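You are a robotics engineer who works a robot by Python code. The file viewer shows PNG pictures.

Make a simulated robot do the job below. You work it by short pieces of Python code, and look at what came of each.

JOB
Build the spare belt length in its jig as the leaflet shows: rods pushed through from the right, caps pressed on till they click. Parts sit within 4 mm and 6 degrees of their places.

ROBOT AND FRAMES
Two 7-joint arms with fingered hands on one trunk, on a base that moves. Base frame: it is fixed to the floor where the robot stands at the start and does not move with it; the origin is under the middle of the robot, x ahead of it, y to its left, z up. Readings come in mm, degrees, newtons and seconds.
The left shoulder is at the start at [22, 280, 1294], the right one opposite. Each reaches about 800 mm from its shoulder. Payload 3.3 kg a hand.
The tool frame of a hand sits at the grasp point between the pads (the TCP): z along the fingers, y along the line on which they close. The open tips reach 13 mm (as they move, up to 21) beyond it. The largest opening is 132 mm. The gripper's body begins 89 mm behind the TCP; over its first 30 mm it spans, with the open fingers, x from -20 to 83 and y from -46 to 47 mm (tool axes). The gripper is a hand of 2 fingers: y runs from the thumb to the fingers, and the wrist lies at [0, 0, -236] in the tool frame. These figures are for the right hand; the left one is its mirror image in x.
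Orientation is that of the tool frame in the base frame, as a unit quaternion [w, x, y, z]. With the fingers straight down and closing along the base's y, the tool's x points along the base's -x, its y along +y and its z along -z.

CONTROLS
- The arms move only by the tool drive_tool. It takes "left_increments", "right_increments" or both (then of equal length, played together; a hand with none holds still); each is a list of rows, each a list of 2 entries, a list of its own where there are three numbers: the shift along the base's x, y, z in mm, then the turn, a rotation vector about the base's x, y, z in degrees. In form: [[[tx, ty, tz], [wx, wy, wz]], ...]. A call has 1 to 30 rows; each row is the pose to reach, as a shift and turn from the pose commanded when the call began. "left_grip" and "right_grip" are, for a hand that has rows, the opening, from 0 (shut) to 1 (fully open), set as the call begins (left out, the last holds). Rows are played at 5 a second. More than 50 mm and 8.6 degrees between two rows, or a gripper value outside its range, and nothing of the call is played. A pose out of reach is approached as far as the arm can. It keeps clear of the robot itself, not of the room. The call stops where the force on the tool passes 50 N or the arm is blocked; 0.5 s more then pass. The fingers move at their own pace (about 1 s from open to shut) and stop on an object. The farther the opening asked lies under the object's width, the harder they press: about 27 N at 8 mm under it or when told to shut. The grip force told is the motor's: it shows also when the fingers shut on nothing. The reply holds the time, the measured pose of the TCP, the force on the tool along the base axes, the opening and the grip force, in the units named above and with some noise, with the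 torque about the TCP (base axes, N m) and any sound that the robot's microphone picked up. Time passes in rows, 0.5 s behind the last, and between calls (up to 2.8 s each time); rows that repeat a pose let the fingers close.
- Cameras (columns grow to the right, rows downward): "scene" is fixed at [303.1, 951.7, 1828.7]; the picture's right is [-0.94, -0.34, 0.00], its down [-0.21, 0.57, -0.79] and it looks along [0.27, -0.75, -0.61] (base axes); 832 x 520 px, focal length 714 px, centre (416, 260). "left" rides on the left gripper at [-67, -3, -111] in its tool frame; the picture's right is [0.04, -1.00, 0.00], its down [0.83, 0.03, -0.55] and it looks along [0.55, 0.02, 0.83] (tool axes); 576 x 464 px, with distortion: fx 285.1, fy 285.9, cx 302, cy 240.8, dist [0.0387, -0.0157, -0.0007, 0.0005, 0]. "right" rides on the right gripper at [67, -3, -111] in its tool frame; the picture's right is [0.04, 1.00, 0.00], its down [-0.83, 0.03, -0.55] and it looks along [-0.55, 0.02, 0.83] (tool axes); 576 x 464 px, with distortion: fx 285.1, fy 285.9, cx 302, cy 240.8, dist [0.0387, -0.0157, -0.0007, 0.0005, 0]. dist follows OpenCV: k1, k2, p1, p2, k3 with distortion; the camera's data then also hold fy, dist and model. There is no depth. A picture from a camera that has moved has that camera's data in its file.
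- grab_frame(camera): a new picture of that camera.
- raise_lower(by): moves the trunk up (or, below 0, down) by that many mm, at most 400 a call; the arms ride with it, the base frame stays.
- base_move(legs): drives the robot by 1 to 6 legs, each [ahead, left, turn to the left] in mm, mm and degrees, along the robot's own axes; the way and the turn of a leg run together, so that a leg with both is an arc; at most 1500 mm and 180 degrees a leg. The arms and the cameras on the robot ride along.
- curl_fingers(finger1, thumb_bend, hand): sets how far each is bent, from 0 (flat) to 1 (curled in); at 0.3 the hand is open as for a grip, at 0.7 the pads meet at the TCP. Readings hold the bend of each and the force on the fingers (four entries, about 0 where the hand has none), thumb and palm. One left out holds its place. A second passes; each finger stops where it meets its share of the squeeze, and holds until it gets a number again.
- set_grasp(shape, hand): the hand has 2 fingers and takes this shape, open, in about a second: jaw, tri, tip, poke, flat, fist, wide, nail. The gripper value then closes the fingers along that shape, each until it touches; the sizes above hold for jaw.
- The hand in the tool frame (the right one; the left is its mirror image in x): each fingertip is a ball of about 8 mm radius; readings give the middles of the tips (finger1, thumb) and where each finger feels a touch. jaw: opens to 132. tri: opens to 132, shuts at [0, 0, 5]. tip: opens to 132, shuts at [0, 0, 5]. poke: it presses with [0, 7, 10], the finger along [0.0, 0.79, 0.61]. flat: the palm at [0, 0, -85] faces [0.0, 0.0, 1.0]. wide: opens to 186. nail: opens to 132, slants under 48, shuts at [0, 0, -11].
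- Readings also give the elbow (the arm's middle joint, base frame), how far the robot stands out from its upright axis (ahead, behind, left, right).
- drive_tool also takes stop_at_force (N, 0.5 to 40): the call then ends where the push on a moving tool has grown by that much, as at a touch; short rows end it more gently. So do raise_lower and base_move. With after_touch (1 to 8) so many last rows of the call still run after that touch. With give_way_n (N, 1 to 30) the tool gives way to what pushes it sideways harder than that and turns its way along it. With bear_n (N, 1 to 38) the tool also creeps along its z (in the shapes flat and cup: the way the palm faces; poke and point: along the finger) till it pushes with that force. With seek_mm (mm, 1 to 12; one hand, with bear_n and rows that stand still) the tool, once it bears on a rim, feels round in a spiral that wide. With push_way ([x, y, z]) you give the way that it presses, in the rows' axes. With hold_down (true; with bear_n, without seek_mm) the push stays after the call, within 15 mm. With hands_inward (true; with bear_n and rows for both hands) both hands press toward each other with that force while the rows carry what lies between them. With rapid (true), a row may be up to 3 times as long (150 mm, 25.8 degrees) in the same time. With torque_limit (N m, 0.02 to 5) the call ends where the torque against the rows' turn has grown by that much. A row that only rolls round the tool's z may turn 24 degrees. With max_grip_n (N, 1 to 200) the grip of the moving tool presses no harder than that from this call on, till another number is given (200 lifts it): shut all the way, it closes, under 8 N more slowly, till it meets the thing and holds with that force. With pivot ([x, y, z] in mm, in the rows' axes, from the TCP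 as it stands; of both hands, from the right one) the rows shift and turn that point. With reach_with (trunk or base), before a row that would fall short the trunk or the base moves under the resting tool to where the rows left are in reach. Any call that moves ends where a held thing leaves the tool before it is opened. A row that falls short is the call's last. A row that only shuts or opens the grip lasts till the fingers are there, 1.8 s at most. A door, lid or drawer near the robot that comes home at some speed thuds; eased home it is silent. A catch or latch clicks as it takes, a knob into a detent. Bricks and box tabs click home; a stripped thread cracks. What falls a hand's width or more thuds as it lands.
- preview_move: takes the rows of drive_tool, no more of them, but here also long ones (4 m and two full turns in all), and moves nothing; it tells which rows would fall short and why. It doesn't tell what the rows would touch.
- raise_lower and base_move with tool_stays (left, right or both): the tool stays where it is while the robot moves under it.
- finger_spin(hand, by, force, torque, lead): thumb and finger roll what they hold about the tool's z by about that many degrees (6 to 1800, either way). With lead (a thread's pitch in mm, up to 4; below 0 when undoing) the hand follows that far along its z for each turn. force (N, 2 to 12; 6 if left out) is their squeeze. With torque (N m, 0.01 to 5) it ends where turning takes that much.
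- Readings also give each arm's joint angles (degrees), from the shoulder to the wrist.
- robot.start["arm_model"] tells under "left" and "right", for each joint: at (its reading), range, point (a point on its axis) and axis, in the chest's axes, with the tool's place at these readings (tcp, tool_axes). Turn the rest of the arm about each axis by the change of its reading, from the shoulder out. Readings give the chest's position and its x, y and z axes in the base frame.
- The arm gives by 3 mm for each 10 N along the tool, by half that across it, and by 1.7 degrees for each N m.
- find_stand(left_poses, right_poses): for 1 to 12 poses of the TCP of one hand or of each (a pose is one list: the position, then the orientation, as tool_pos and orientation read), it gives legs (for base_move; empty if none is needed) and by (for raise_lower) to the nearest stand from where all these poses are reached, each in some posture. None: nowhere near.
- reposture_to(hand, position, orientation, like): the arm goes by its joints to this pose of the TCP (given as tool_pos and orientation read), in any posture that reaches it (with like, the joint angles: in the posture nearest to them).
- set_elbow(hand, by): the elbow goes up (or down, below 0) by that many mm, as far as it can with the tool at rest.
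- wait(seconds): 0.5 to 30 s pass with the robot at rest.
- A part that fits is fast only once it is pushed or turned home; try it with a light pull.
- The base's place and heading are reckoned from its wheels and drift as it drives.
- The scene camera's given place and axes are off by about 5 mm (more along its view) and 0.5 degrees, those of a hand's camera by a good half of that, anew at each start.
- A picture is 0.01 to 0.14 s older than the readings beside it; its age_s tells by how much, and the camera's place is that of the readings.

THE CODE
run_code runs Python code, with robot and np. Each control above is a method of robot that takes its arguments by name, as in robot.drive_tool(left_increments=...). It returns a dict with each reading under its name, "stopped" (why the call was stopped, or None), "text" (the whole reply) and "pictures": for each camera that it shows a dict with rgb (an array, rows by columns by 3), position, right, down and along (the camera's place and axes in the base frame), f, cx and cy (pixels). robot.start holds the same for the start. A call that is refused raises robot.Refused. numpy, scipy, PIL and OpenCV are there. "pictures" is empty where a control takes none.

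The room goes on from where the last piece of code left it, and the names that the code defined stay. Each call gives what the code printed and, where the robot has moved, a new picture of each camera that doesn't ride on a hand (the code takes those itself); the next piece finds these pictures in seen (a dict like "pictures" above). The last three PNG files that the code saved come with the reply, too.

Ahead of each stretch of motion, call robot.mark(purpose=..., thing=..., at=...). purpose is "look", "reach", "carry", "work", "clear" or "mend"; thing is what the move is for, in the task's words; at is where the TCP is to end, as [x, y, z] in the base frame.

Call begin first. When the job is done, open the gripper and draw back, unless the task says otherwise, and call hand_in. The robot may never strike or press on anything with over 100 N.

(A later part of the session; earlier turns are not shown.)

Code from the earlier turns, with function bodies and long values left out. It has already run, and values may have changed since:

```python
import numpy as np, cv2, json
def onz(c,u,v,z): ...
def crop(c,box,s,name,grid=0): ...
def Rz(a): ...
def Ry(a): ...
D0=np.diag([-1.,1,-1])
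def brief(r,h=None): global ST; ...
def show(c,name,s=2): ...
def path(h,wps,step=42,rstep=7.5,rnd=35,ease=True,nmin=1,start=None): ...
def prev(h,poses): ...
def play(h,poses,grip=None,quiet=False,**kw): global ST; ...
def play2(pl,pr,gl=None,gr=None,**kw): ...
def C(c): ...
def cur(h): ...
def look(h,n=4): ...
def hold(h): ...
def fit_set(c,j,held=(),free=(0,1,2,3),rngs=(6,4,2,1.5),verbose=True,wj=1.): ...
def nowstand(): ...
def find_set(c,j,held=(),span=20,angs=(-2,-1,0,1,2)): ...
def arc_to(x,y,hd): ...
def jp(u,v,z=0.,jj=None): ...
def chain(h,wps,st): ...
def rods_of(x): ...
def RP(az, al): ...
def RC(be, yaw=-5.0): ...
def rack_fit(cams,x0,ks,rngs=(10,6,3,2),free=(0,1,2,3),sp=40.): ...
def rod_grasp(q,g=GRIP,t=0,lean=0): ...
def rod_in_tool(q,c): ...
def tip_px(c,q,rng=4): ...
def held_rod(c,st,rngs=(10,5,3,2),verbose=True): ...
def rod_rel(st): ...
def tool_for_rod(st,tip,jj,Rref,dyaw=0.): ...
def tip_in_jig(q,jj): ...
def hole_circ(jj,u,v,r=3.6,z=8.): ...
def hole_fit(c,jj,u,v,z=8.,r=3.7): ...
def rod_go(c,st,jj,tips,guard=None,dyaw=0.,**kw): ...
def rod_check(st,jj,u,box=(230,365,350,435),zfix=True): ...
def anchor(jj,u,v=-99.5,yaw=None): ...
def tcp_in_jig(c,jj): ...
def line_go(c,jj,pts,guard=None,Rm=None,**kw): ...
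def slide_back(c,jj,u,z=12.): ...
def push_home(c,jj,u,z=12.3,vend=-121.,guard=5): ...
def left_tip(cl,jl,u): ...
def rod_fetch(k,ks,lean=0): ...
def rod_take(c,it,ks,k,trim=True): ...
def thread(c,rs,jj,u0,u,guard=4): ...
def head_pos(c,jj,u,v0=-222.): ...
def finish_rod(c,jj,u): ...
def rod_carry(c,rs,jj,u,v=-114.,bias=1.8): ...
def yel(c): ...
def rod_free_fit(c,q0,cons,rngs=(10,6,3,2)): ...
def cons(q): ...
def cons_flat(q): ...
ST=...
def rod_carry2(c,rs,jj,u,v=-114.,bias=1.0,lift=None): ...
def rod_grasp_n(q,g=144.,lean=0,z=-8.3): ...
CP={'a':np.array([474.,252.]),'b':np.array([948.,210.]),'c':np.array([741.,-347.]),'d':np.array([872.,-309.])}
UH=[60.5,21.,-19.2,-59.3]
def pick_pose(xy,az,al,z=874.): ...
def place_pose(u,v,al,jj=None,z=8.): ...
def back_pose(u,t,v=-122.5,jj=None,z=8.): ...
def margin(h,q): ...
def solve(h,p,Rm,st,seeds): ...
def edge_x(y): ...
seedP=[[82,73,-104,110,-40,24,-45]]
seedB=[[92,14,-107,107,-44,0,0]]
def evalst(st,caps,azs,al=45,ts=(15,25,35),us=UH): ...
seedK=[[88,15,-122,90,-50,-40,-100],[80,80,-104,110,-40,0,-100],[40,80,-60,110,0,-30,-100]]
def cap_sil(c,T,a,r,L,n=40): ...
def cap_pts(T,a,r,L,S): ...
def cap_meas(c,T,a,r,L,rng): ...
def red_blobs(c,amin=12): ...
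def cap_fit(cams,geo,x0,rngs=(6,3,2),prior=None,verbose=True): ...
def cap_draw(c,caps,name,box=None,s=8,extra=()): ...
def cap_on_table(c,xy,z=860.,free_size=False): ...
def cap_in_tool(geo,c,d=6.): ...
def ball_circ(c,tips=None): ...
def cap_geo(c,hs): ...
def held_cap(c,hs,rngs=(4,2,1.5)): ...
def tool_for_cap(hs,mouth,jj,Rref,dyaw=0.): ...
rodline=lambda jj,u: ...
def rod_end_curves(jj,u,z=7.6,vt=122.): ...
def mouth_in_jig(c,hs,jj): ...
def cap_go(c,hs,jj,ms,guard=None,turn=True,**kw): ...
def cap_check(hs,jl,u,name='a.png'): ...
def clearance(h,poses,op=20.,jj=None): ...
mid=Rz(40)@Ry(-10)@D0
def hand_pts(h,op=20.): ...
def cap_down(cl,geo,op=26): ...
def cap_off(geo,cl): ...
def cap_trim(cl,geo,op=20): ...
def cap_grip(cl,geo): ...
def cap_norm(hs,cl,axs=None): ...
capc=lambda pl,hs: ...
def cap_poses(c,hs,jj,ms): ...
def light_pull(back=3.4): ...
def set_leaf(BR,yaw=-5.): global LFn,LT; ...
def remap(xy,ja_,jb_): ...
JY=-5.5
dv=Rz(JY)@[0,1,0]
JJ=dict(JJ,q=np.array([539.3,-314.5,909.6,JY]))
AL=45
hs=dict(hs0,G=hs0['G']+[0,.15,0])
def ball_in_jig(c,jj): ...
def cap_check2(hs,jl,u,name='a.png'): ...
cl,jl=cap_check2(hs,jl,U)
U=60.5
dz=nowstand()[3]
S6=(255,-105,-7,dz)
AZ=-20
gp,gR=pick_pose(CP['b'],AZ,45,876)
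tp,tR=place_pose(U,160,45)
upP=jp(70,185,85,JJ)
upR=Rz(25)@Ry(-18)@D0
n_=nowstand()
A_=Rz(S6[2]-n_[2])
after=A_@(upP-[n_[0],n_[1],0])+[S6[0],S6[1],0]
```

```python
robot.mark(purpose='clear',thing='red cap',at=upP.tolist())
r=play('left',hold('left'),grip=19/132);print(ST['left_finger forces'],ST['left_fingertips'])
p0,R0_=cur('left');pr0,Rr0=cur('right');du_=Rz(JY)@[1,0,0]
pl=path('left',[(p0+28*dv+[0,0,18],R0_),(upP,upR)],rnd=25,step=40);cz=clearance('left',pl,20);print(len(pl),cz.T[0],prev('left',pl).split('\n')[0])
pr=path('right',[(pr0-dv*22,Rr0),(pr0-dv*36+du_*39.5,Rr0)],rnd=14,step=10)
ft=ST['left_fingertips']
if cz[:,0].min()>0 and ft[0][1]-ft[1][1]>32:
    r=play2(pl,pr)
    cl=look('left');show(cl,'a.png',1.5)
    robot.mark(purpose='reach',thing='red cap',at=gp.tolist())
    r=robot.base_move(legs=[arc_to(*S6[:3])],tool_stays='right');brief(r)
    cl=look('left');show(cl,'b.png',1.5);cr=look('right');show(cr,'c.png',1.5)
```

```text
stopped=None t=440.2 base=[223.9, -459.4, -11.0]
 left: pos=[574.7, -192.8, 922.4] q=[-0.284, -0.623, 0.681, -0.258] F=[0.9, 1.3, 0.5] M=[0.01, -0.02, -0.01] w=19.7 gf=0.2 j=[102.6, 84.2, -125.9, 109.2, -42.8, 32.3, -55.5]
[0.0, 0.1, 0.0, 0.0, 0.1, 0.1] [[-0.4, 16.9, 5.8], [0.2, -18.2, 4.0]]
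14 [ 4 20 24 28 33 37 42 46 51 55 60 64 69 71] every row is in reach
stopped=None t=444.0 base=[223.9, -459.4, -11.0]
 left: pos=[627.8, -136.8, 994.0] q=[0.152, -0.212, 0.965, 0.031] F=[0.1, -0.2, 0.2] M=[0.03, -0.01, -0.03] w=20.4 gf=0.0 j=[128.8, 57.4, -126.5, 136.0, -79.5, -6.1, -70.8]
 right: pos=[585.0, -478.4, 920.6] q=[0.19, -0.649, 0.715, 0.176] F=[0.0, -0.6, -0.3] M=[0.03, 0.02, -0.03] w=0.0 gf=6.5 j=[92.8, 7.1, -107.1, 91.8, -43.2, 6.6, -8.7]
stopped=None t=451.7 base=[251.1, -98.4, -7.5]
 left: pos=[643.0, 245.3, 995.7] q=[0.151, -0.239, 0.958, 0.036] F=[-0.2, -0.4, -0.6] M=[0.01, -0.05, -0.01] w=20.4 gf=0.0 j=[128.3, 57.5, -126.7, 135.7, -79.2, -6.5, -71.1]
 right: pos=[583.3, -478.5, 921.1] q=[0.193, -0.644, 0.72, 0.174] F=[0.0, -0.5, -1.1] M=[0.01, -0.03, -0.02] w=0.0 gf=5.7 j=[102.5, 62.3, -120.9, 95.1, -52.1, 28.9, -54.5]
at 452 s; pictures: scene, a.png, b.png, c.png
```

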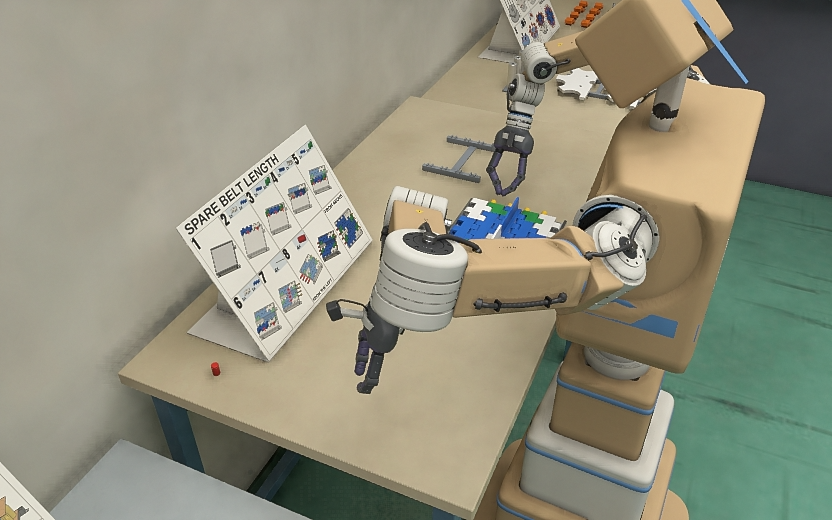

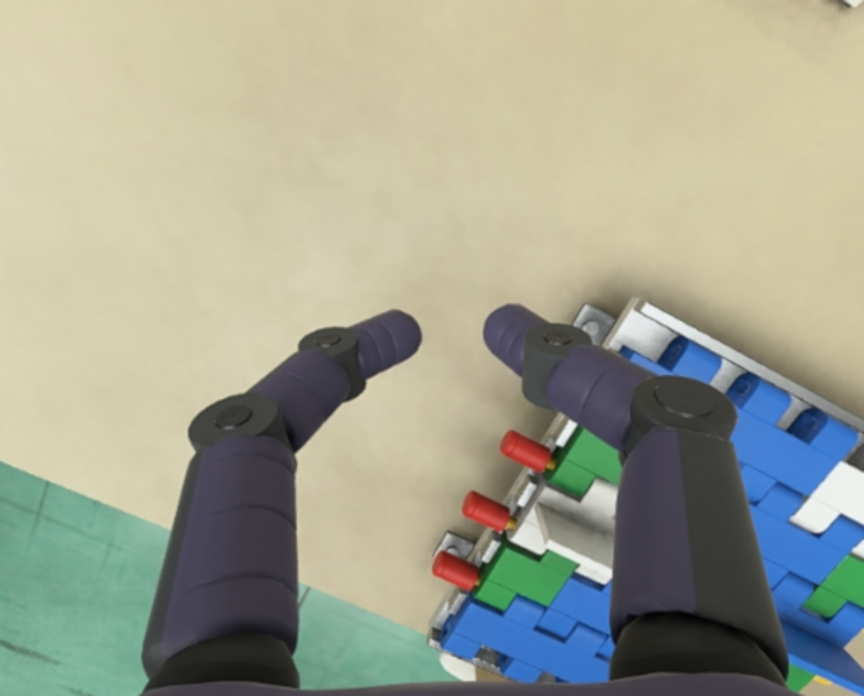

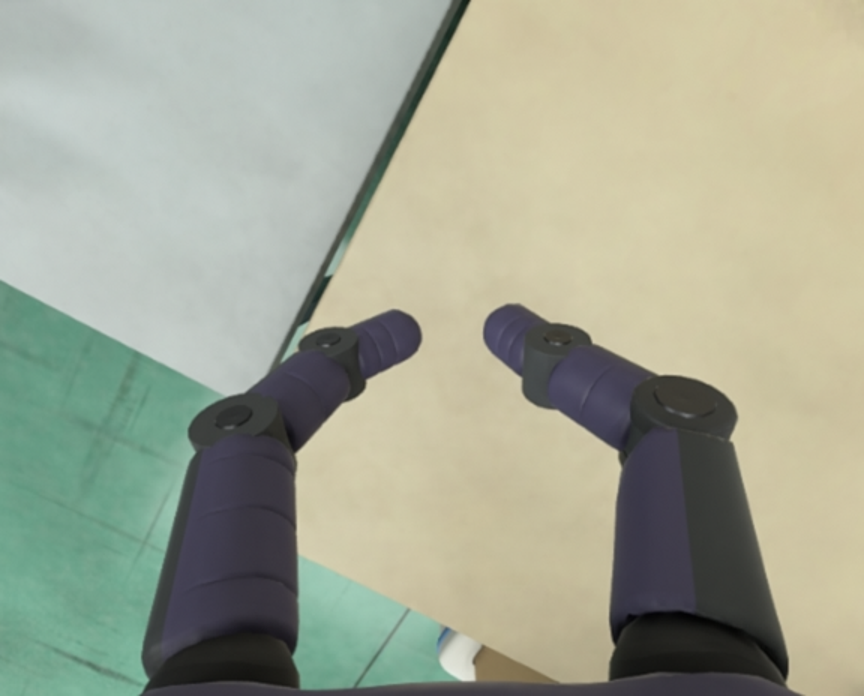

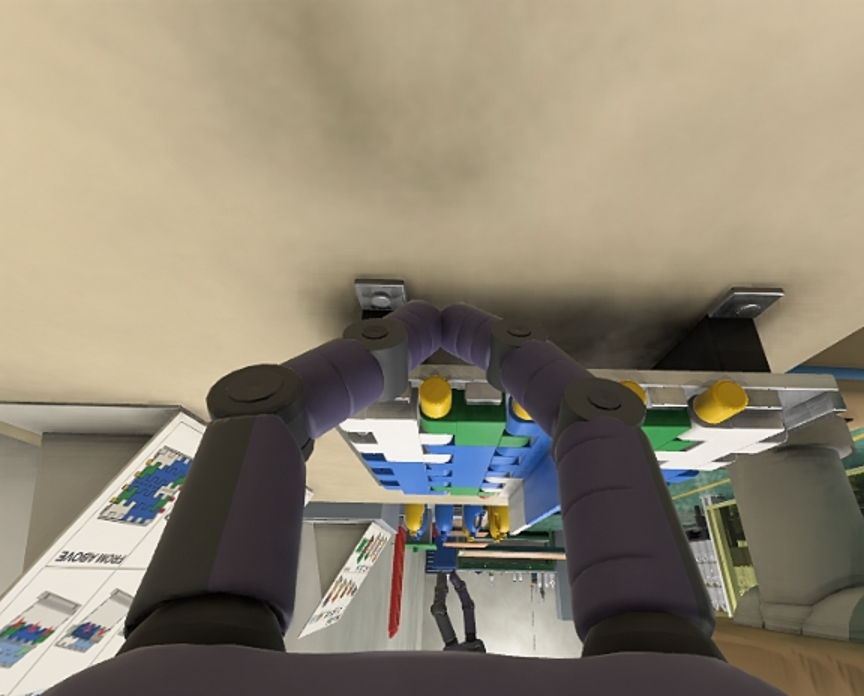

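```python
jr=find_set(C(cr),dict(JJ,q=np.array([539.5,-312.5,909.3,JY])),span=12);jr=fit_set(C(cr),jr,rngs=(3,2,1.5));print(ball_in_jig(cr,jr))
gp,gR=pick_pose(CP['b'],AZ,45,876);hv=gp+Rz(AZ)@[-30,6,44]
pl=path('left',[(gp+Rz(AZ)@[-110,14,92],RP(AZ+6,40)),(hv,gR)],rnd=40,step=42);cz=clearance('left',pl+[(gp,gR)],26);t=prev('left',pl+[(gp,gR)]).split('\n')[0];print(len(pl),t);print(cz.T[1:])
if 'every row' in t and np.linalg.norm(jr['q'][:2]-[539.5,-312.5])<9 and cz[:-1,1].min()>24:
    r=play('left',pl,grip=26/132)
    cl=look('left');x,geo=cap_on_table(cl,CP['b']);cap_draw(C(cl),[geo],'a.png');show(cl,'b.png',1.5);print(cap_in_tool(geo,cl))
```

```text
set [542.12, -308.72, 911.39, -5.34] ([(76, 84), (92, 119), (82, 82), (55, 62), (31, 43), (99, 111), (41, 95), (84, 99), (0, 20), (0, 0), (2, 18), (0, 0), (13, 15)], 0.34)
set [542.02, -309.39, 911.54, -5.38] ([(77, 83), (92, 119), (82, 82), (56, 62), (31, 43), (96, 108), (41, 95), (85, 97), (0, 20), (0, 0), (2, 17), (0, 0), (16, 17)], 0.35)
[  56.89 -161.59    7.07]
10 every row is in reach
[[246 221 196 172 150 129 109  80  50  38  12]
 [119 116 112 109 106 103  97  81  61  52   8]]
stopped=None t=454.3 base=[251.0, -98.5, -7.5]
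 left: pos=[922.7, 222.7, 925.2] q=[0.374, 0.163, 0.911, -0.067] F=[0.3, -0.1, 0.1] M=[0.01, 0.02, 0.02] w=28.0 gf=0.2 j=[92.7, 50.0, -123.1, 72.5, -16.3, -1.4, -164.0]
cap [949.57, 210.96] [(58, 58)] 0.24
(array([11.54, -1.29, 54.54]), array([ 0.7 , -0.  ,  0.71]))
at 454 s; pictures: scene, a.png, b.png
```

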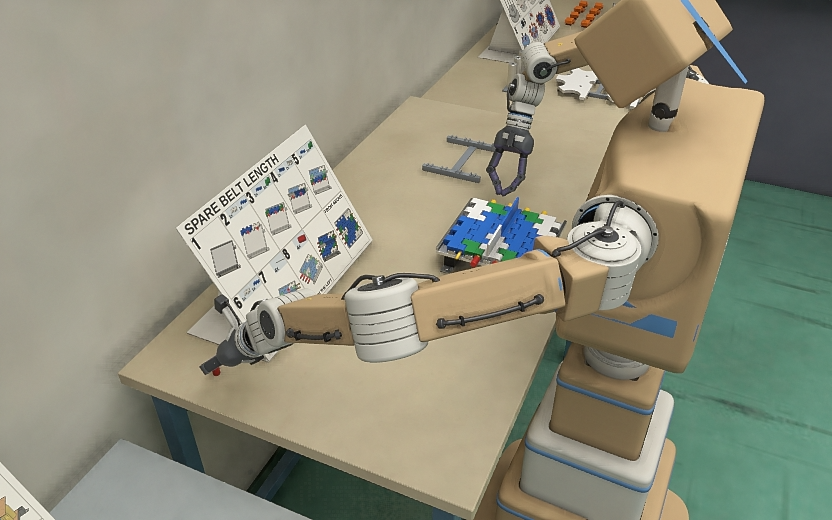

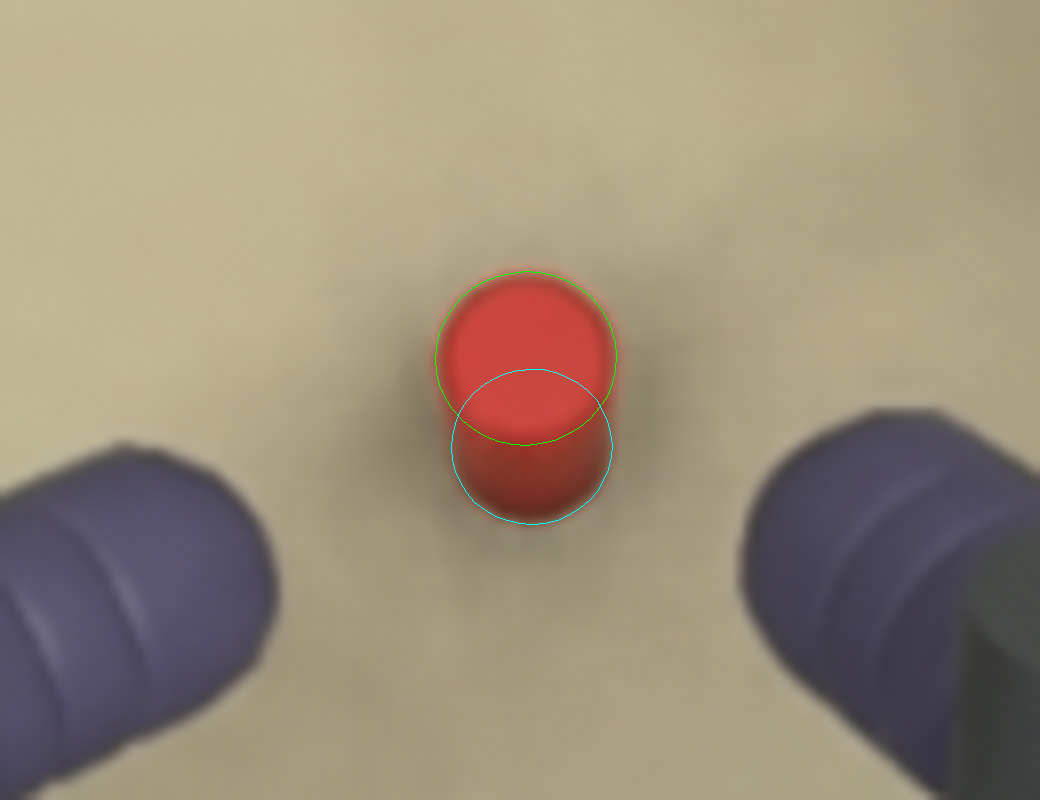

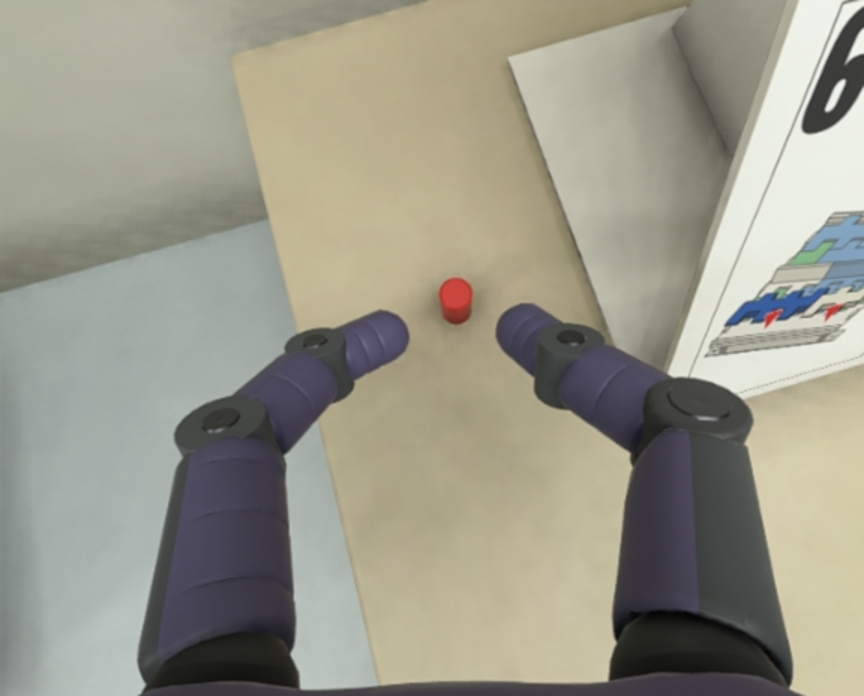

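```python
cc=C(cl);A_=onz(cc,509/1.5,59/1.5,861.5);B_=onz(cc,602/1.5,325/1.5,861.5);E1=onz(cc,745/1.5,398/1.5,861);E2=onz(cc,862/1.5,371/1.5,861)
ex_=(A_-B_)/np.linalg.norm(A_-B_);yw=np.degrees(np.arctan2(ex_[1],ex_[0]));BL=B_+ex_*((E1-B_)@ex_);print(A_,B_,yw,BL,(np.r_[x[:2],861.5]-BL)@(Rz(yw)@[0,1,0]))
set_leaf(BL-421*(Rz(yw)@[0,1,0]),yw)
p,Rm,_=cl['tool'];p0,R0_=cur('left');G_,a_=cap_in_tool(geo,cl);dl=Rm@(G_-np.array([-.2,-.5,4.9]));print('to go',dl)
hz=np.array([dl[0],dl[1],0]);lat=Rm[:,1]*(hz@Rm[:,1]);fw=hz-lat
P_=[(p0+fw*f+lat*min(1,2*f)+[0,0,dl[2]*g],R0_) for f,g in ((.2,.18),(.47,.42),(.73,.68),(.9,.87),(.98,.97),(1,1))]
cz=clearance('left',P_,23);t=prev('left',P_).split('\n')[0];print(cz.T[1],t)
if cz[:,1].min()>=6 and 'every row' in t:
    r=play('left',P_,stop_at_force=3,grip=22/132)
    cl=look('left');x,geo=cap_on_table(cl,geo[0][:2]);cap_draw(C(cl),[geo],'a.png',extra=ball_circ(cl));print(cap_off(geo,cl),ST['left_finger forces']);show(cl,'b.png',1.5)
```

```text
[1058.93  137.29  861.5 ] [917.24 154.04 861.5 ] -6.739358015356747 [870.95 159.51 861.5 ] 60.32106371453506
to go [ 24.67  -9.84 -43.56]
[26 23 15 11 10 10] every row is in reach
stopped=None t=457.6 base=[251.0, -98.5, -7.5]
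 left: pos=[946.1, 213.2, 881.1] q=[0.374, 0.162, 0.911, -0.067] F=[-0.6, -0.4, 0.0] M=[0.0, 0.0, 0.0] w=20.4 gf=0.1 j=[83.6, 41.3, -122.1, 56.8, -11.0, 3.8, -163.4]
cap [950.32, 209.97] [(32, 58)] 0.24
{'perp': -1.11, 'y': -0.69, 'ax': -0.56} [0.1, 0.1, 0.0, 0.0, 0.1, 0.0]
at 458 s; pictures: scene, a.png, b.png
```

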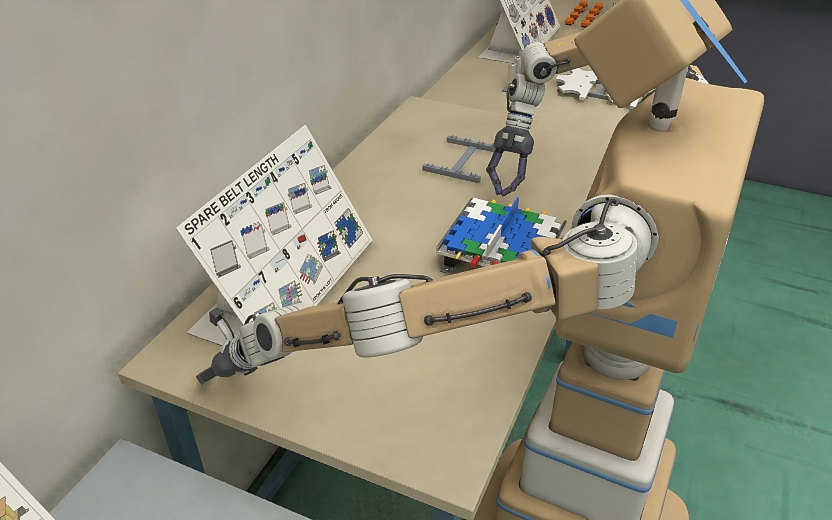

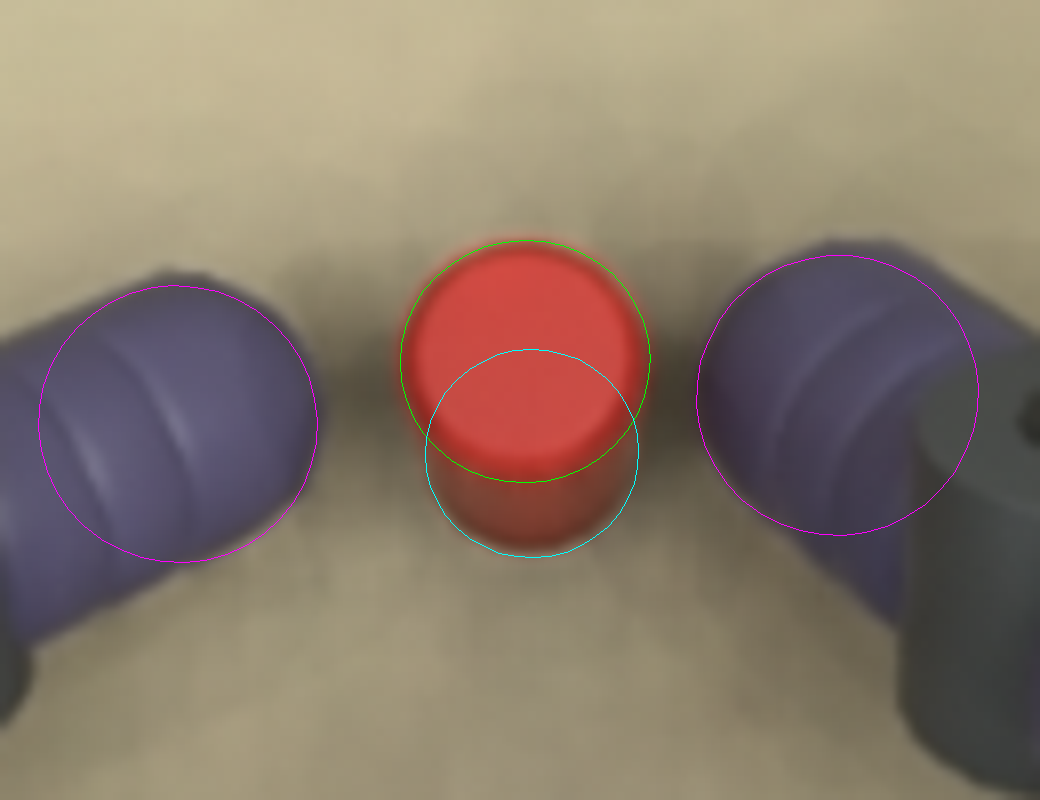

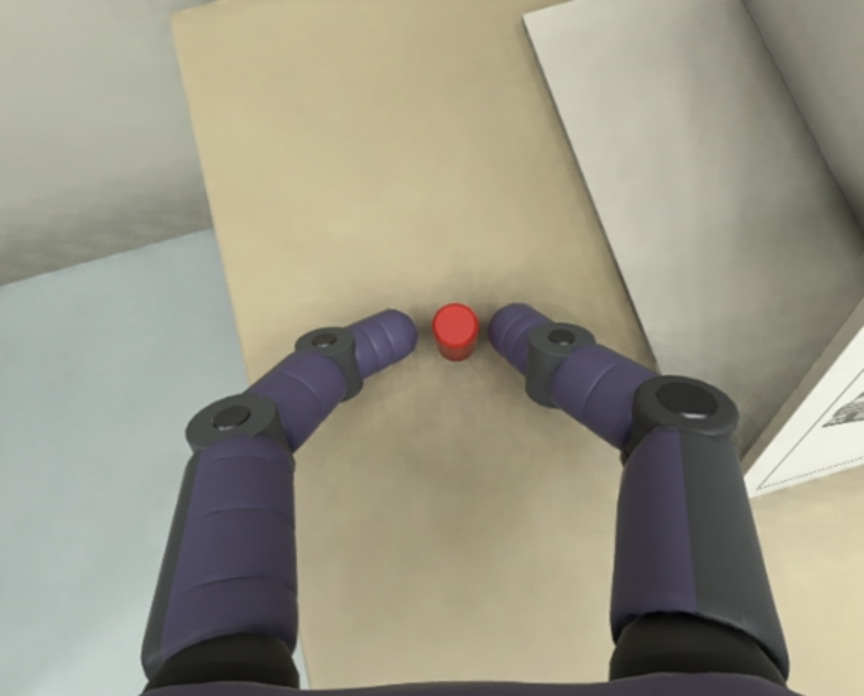

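```python
p0,R0_=cur('left')
play('left',[(p0+Rz(AZ)@[1.3,0,-.8],R0_)])
cl=look('left');x,geo=cap_on_table(cl,geo[0][:2]);o=cap_off(geo,cl);print(o)
if -1.0<o['perp']+.2*o['ax']<1.4 and -2.5<o['y']<2:
    cl,hs0=cap_grip(cl,geo);hs0=cap_norm(hs0,cl,0);print(hs0)
    p0,R0_=cur('left');tp,tR=place_pose(U,118,AL)
    if min(ST['left_finger forces'][0],ST['left_finger forces'][4])>8:
        robot.mark(purpose='carry',thing='red cap',at=tp.tolist())
        P_=[(p0+Rz(AZ)@[-a,b,z],R0_) for a,b,z in ((1,.5,6),(12,3,20),(32,8,40))];print(clearance('left',P_,10).T[1])
        r=play('left',P_);print(ST['left_finger forces'],ST.get('left_touch'))
        cl=look('left');cap_draw(C(cl),[cap_geo(cl,hs0)],'b.png')
```

```text
stopped=None t=458.2 base=[251.0, -98.5, -7.5]
 left: pos=[947.6, 212.5, 880.2] q=[0.374, 0.162, 0.911, -0.067] F=[0.0, -0.6, -1.1] M=[0.0, 0.01, -0.03] w=20.4 gf=0.0 j=[83.4, 40.9, -122.1, 56.2, -11.0, 4.1, -163.4]
cap [950.61, 209.83] [(31, 58)] 0.13
{'perp': -0.91, 'y': -0.42, 'ax': 1.35}
stopped=None t=459.1 base=[251.0, -98.5, -7.5]
 left: pos=[947.6, 212.6, 880.1] q=[0.374, 0.162, 0.911, -0.067] F=[-0.6, 0.0, 0.8] M=[0.02, 0.01, -0.02] w=10.6 gf=16.1 j=[83.4, 40.9, -122.1, 56.2, -11.0, 4.1, -163.4]
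[10.5, 0.0, 0.0, 0.0, 10.5, 0.1] [[0.1, 6.9, 4.4], [-0.6, -6.3, 4.8]]
cap [950.55, 211.88] [(13, 58)] 0.04
{'perp': -0.32, 'y': 1.31, 'ax': 1.25}
{'G': array([0.  , 0.77, 4.6 ]), 'a': array([ 0.7 , -0.  ,  0.71]), 'd': 6.0}
[14 24 44]
stopped=None t=460.2 base=[251.0, -98.5, -7.5]
 left: pos=[920.9, 231.2, 920.2] q=[0.375, 0.162, 0.911, -0.067] F=[-0.1, -0.8, -0.8] M=[0.03, 0.01, 0.0] w=11.1 gf=16.1 j=[92.0, 50.8, -123.1, 71.8, -15.5, -0.5, -164.9]
[13.5, 0.0, 0.1, 0.1, 13.5, 0.0] [[0.4, 7.2, 3.7], [-0.6, -6.3, 3.7]]
at 460 s; pictures: scene, a.png, b.png
```

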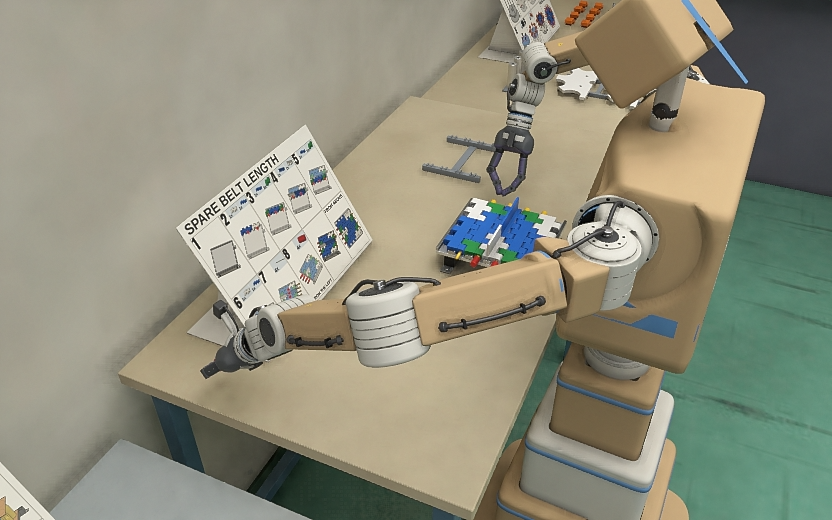

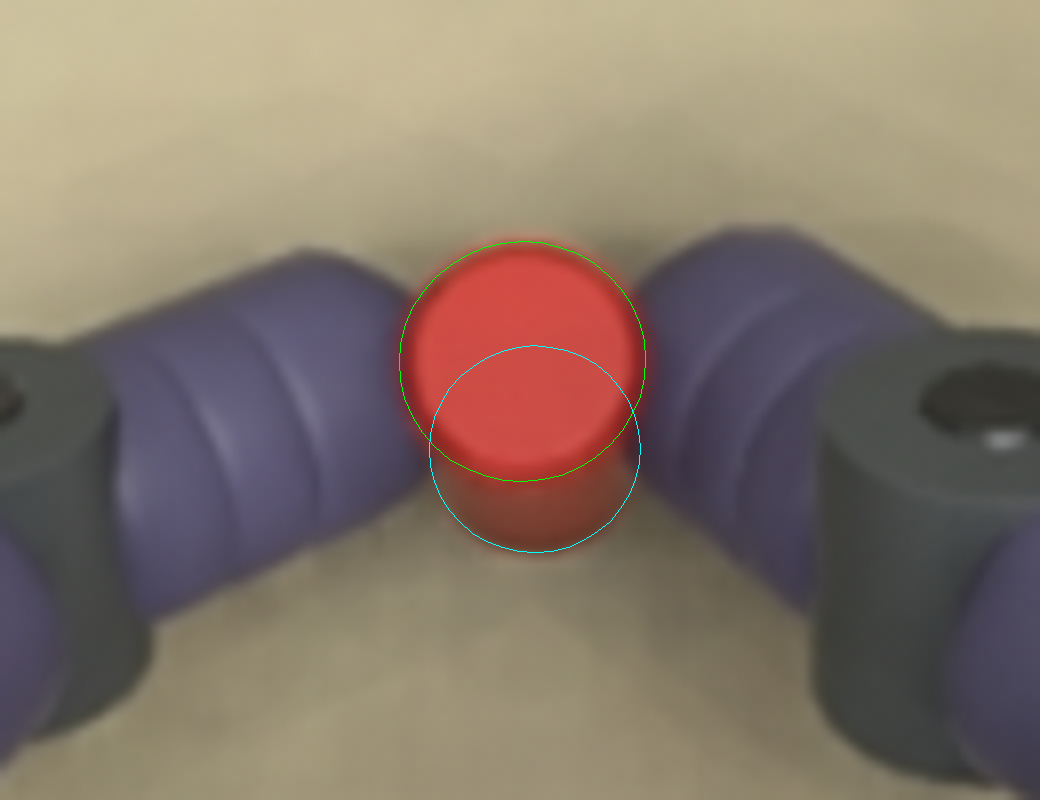

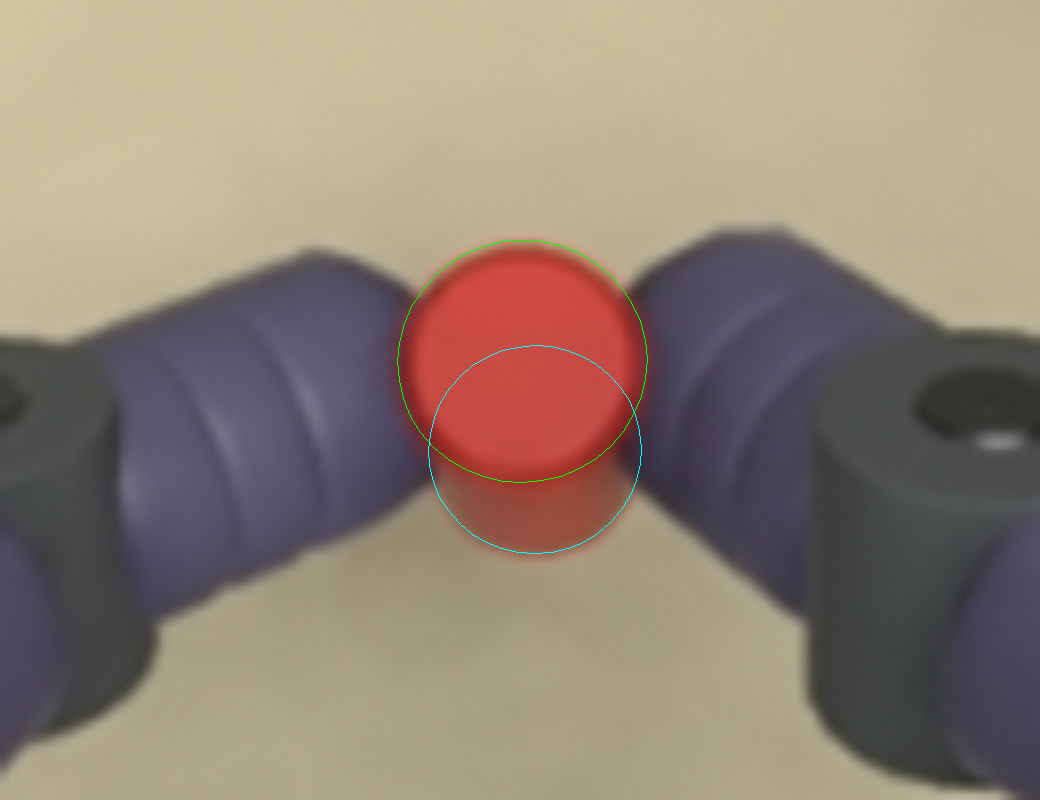

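```python
hs=dict(hs0,G=hs0['G']+[.1,.1,-.1])
JL=dict(JJ,q=np.array([541.3,-308.,910.8,JY]));JJ=dict(JJ,q=np.array([541.5,-309.5,910.,JY]))
cr=look('right');jr=fit_set(C(cr),jr,rngs=(5,3,2,1.5));ja=anchor(jr,U);b_=ball_in_jig(cr,ja);print(b_)
tp,tR=tool_for_cap(hs,(U,146,7.7),JL,RC(90-AL,JY));p0,R0_=cur('left')
W=[(np.array([810,235,960.]),RP(0,34)),(tp+150*dv+[45,0,25],Rz(70)@Ry(25)@D0),(tp+40*dv+[0,0,4],tR),(tp+4*dv,tR)]
pl=path('left',W,rnd=60,step=44)+[(tp,tR)];t=prev('left',pl+[(tp-48*dv,tR)]).split('\n')[0];print(len(pl),t);cz=clearance('left',pl,10);print(cz.T);cc_=capc(pl,hs);print(cc_)
pr0,Rr0=cur('right');n=len(pl);dR=Rz(JY)@(np.array([U-.6,-127.,7.6])-b_);print(dR)
if 'every row' in t and cz.min()>20 and min(cc_)>8 and np.linalg.norm(dR)<42:
    pr=[(pr0+dR*np.clip((i-(n-12))/9,0,1),Rr0) for i in range(n)]
    r=play2(pl,pr);print(ST['left_finger forces'],ST.get('left_touch'))
    cl,jl=cap_check(hs,JL,U)
    ex=sum([rod_end_curves(jl,u) for u in UH],[])+[np.array([jp(u+a,105.8,b,jl) for a,b in ((-7.5,0),(-7.5,8.5),(7.5,8.5),(7.5,0))]) for u in (-80,-40,0,40,80)]
    cap_draw(C(cl),[cap_geo(cl,hs)],'c.png',box=(20,170,500,300),s=3,extra=ex)
    cr=look('right');crop(cr,(200,170,400,330),6,'b.png');jr=fit_set(C(cr),ja,rngs=(4,2,1.5));print(ball_in_jig(cr,jr))
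```

```text
set [542.19, -309.0, 911.42, -5.59] ([(73, 82), (95, 119), (80, 81), (57, 61), (31, 43), (98, 108), (42, 95), (86, 98), (0, 20), (0, 0), (1, 19), (0, 0), (15, 16)], 0.35)
[  56.91 -161.34    7.46]
22 every row is in reach
[[443 427 409 391 379 364 347 332 316 301 286 268 249 228 207 185 150 115
   86  51  32  28]
 [ 49  67  86  98 104 110 117 123 129 135 142 146 150 153 155 158 167 174
  180 183 182 182]
 [ 55  68  78  83  84  83  82  80  79  78  77  76  75  75  74  72  67  62
   57  52  50  50]]
[482, 467, 450, 430, 412, 392, 369, 346, 323, 301, 279, 256, 235, 213, 192, 170, 135, 101, 73, 38, 19, 15]
[ 6.26 33.89  0.14]
stopped=None t=465.7 base=[251.0, -98.5, -7.5]
 left: pos=[616.2, -149.3, 920.0] q=[-0.282, -0.622, 0.684, -0.256] F=[-0.5, 0.0, -0.2] M=[0.0, 0.03, 0.02] w=11.0 gf=16.4 j=[71.8, 29.5, -89.1, 103.4, -42.3, -2.9, -23.2]
 right: pos=[590.1, -444.6, 921.2] q=[0.194, -0.643, 0.72, 0.173] F=[0.0, 0.1, -0.1] M=[0.02, 0.0, 0.02] w=0.0 gf=5.8 j=[100.1, 59.6, -118.2, 99.1, -49.7, 24.8, -48.1]
[13.5, 0.0, 0.0, 0.0, 13.6, 0.0] [[-0.4, 6.5, 3.6], [-0.7, -6.7, 3.7]]
jig [ 541.66 -307.87  912.05   -5.09] mouth [ 59.06 142.92   6.32  -0.39  -0.61]
set [541.39, -307.75, 910.33, -5.14] ([(56, 68), (107, 119), (64, 67), (34, 36), (34, 44), (106, 112), (60, 88), (41, 41), (5, 12), (1, 7), (0, 1), (0, 0), (45, 51)], 0.32)
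[  60.1  -128.07    6.97]
at 466 s; pictures: scene, a.png, c.png, b.png
```

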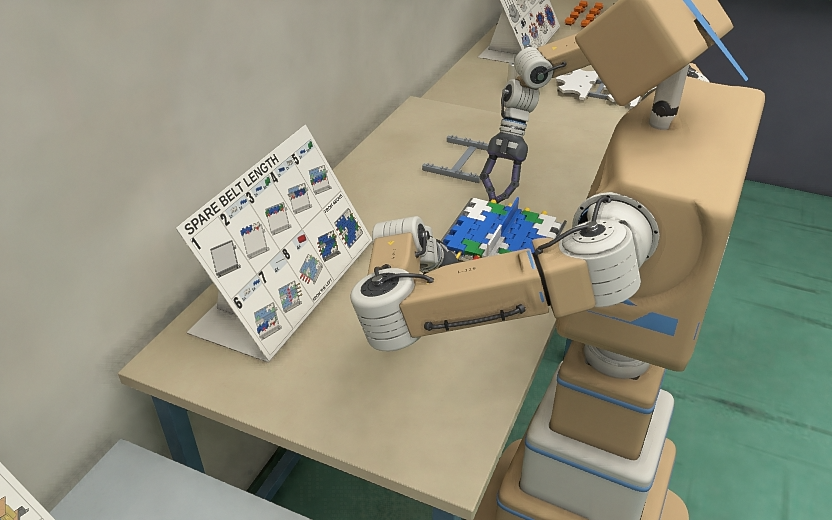

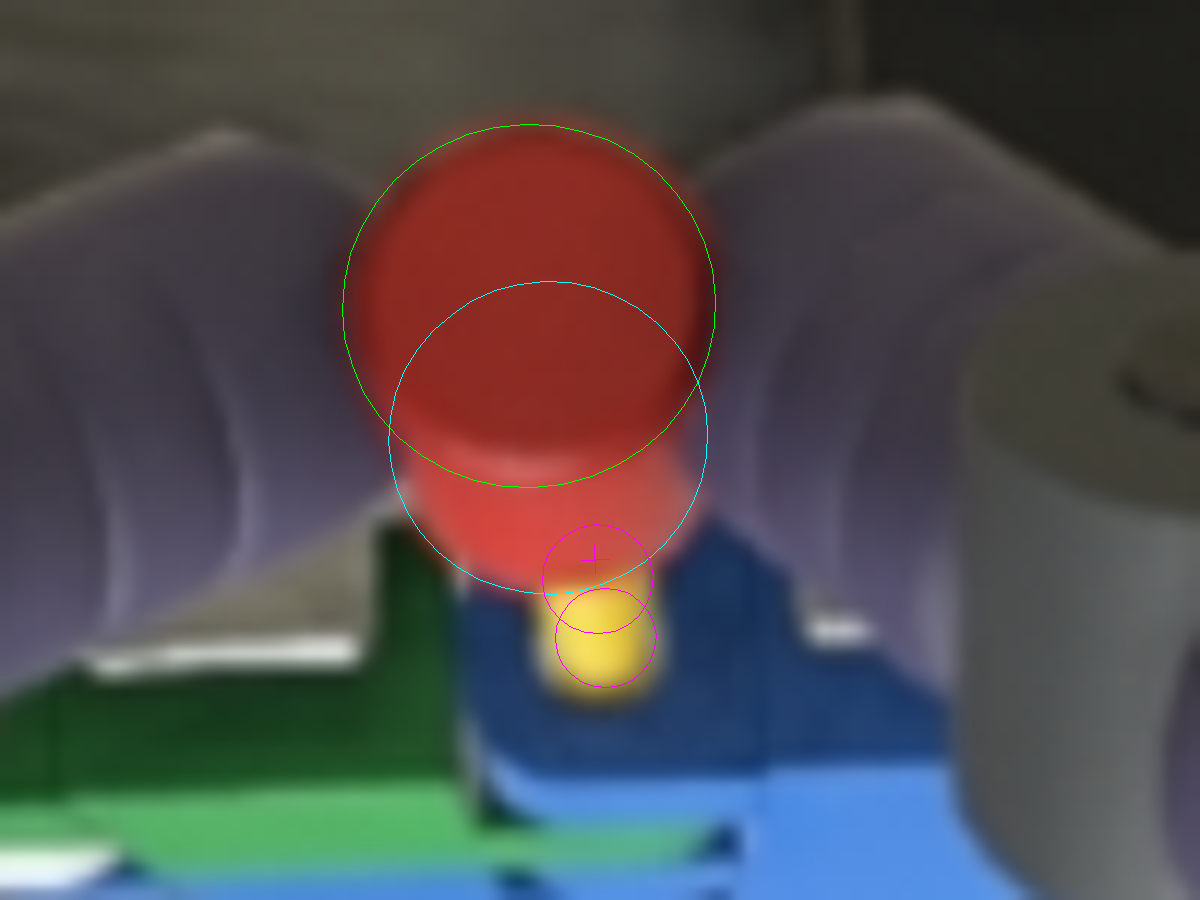

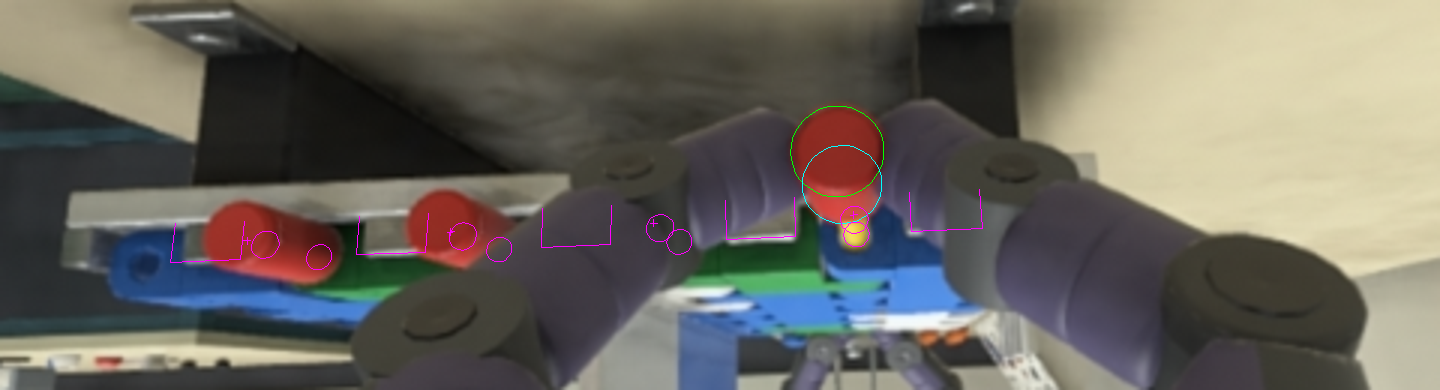

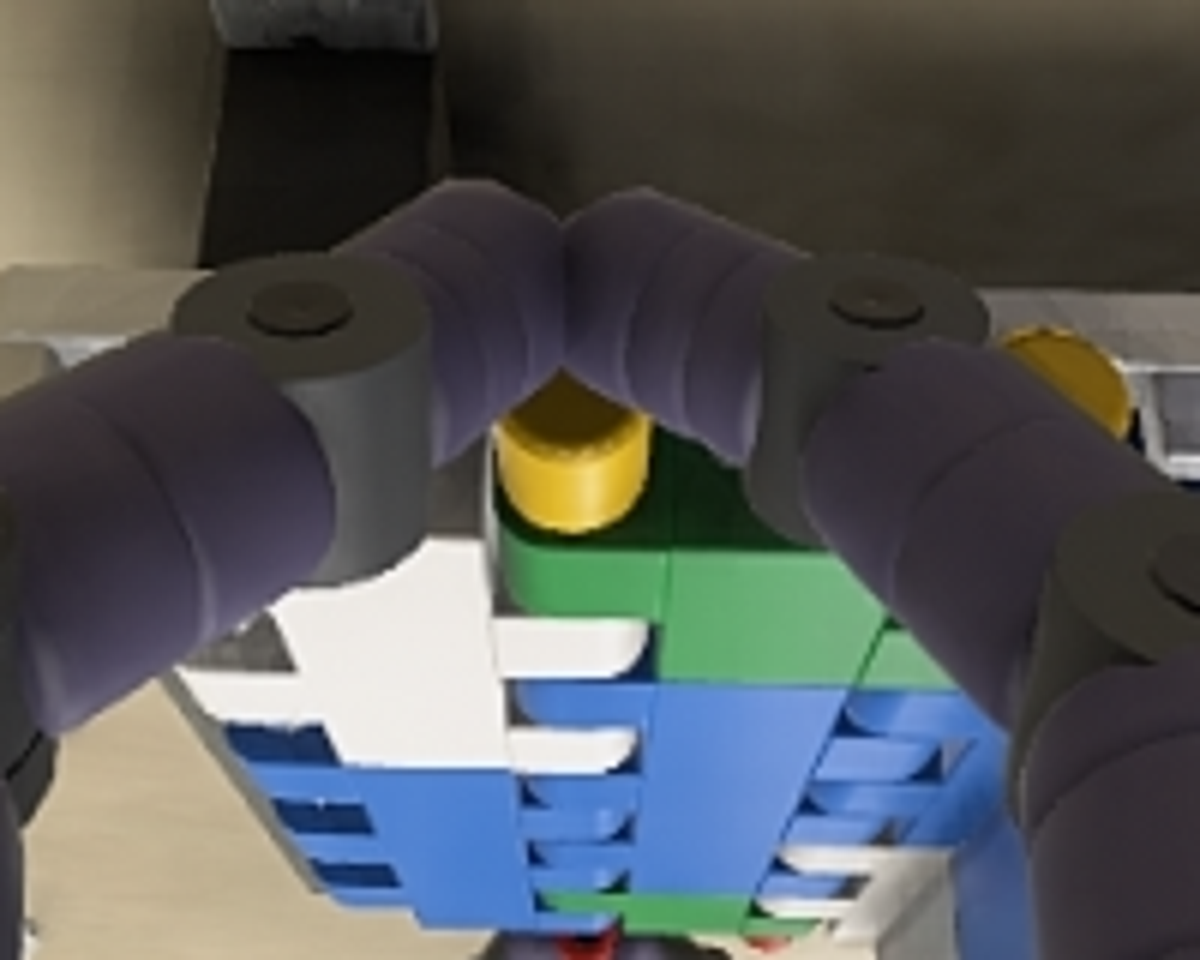

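```python
ja=anchor(jl,U,v=110,yaw=-5.3)
robot.mark(purpose='work',thing='red cap',at=tool_for_cap(hs,(U,101,7.7),jl,RC(90-AL,JY))[0].tolist())
pl=cap_poses(cl,hs,ja,[(59.3,138,6.7),(59.6,131.5,7.0),(59.8,127,7.1),(59.8,125.3,7.1)]);pr0,Rr0=cur('right')
r=play2(pl,[(pr0+dv*d+[0,0,.3],Rr0) for d in (2.3,4.2,5.3,5.8)])
cl,jl=cap_check2(hs,ja,U)
```

```text
stopped=None t=467.0 base=[251.0, -98.5, -7.5]
 left: pos=[616.6, -168.0, 921.9] q=[-0.282, -0.621, 0.685, -0.256] F=[0.7, -0.2, 1.0] M=[-0.01, 0.0, 0.03] w=11.0 gf=15.9 j=[72.0, 26.2, -88.9, 101.5, -42.7, -3.8, -22.2]
 right: pos=[589.8, -437.2, 922.2] q=[0.193, -0.644, 0.72, 0.174] F=[0.1, -1.1, -0.7] M=[-0.02, 0.0, 0.0] w=0.0 gf=3.3 j=[100.0, 59.3, -117.7, 100.0, -49.6, 24.1, -47.0]
jig [ 541.89 -307.62  911.59   -5.3 ] mouth [ 59.27 126.18   5.97  -0.29  -0.58]
at 467 s; pictures: scene, a.png
```

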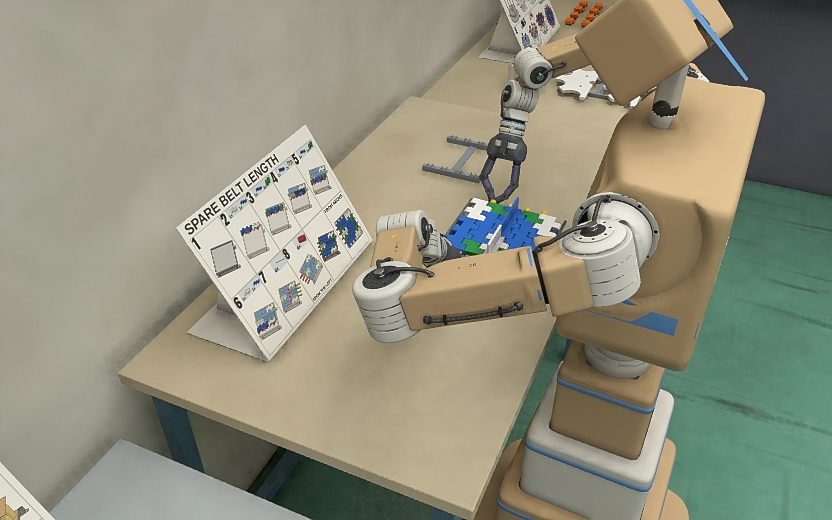

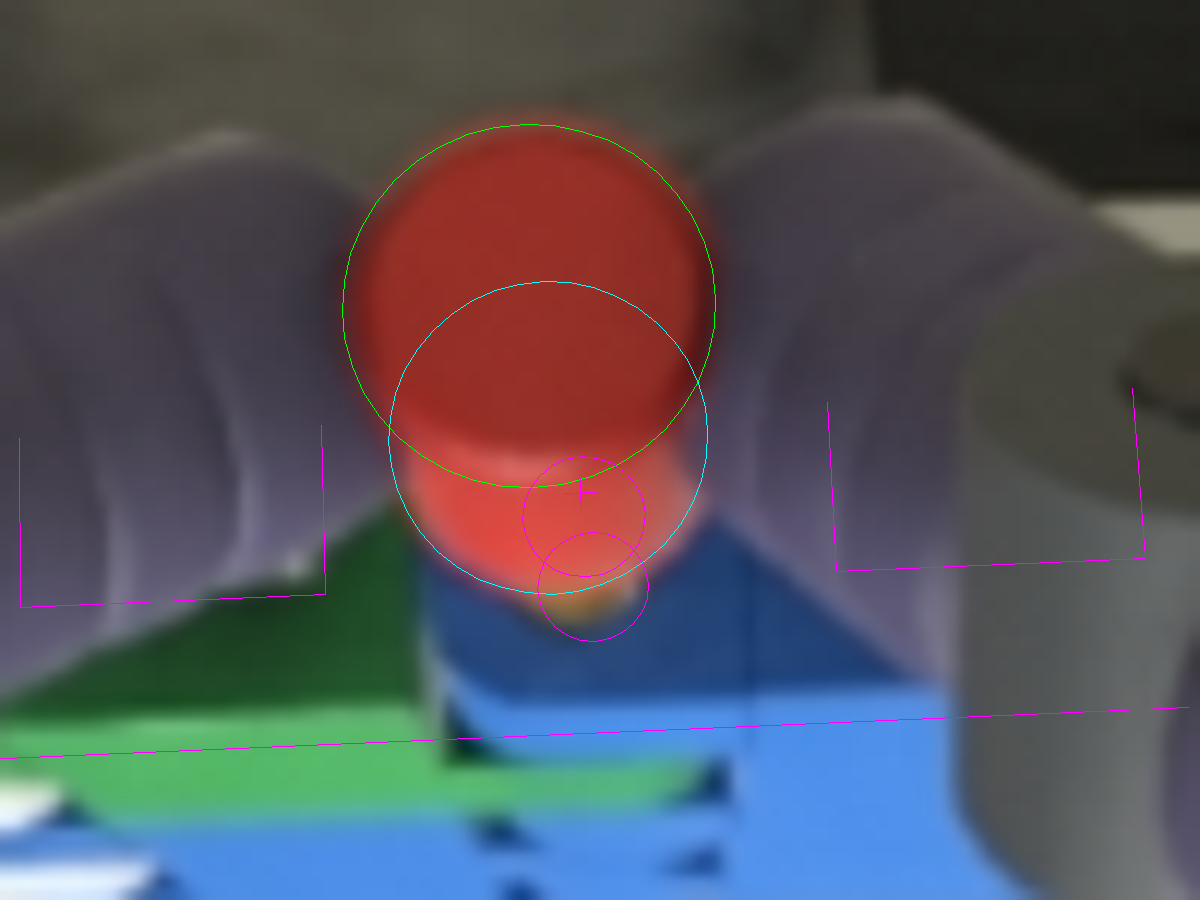

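```python
jt=dict(jl,q=jl['q']+np.r_[Rz(JY)@[-.85,0,-1.15],0]);print(mouth_in_jig(cl,hs,jt))
pl=cap_poses(cl,hs,jt,[(60.2,124,7.3),(60.3,122,7.4),(60.3,119,7.5)]+[(60.3,v,7.5) for v in (115,111,107,104.5,103,101.5,100.3,99.5)]);pr0,Rr0=cur('right')
r=play2(pl,[(pr0+dv*d,Rr0) for d in (.5,1.)],stop_at_force=6)
cl,jl=cap_check2(hs,jt,U)
```

```text
[ 60.12 126.17   7.12  -0.29  -0.58]
stopped=None t=469.7 base=[251.0, -98.5, -7.5]
 left: pos=[614.0, -191.8, 920.3] q=[-0.28, -0.622, 0.685, -0.255] F=[0.8, 6.0, -0.2] M=[0.01, 0.0, -0.01] w=11.2 gf=16.0 j=[73.4, 21.6, -90.3, 98.6, -41.8, -4.4, -20.2]
 right: pos=[588.2, -437.7, 921.9] q=[0.193, -0.643, 0.721, 0.173] F=[-0.5, -5.2, -0.3] M=[-0.04, 0.0, 0.03] w=0.0 gf=6.0 j=[100.2, 59.4, -117.6, 100.4, -49.9, 24.0, -46.7]
  !! heard: snap
jig [ 542.07 -307.53  909.55   -5.3 ] mouth [ 60.23 101.2    7.64  -0.31  -0.76]
at 470 s; pictures: scene, a.png
```

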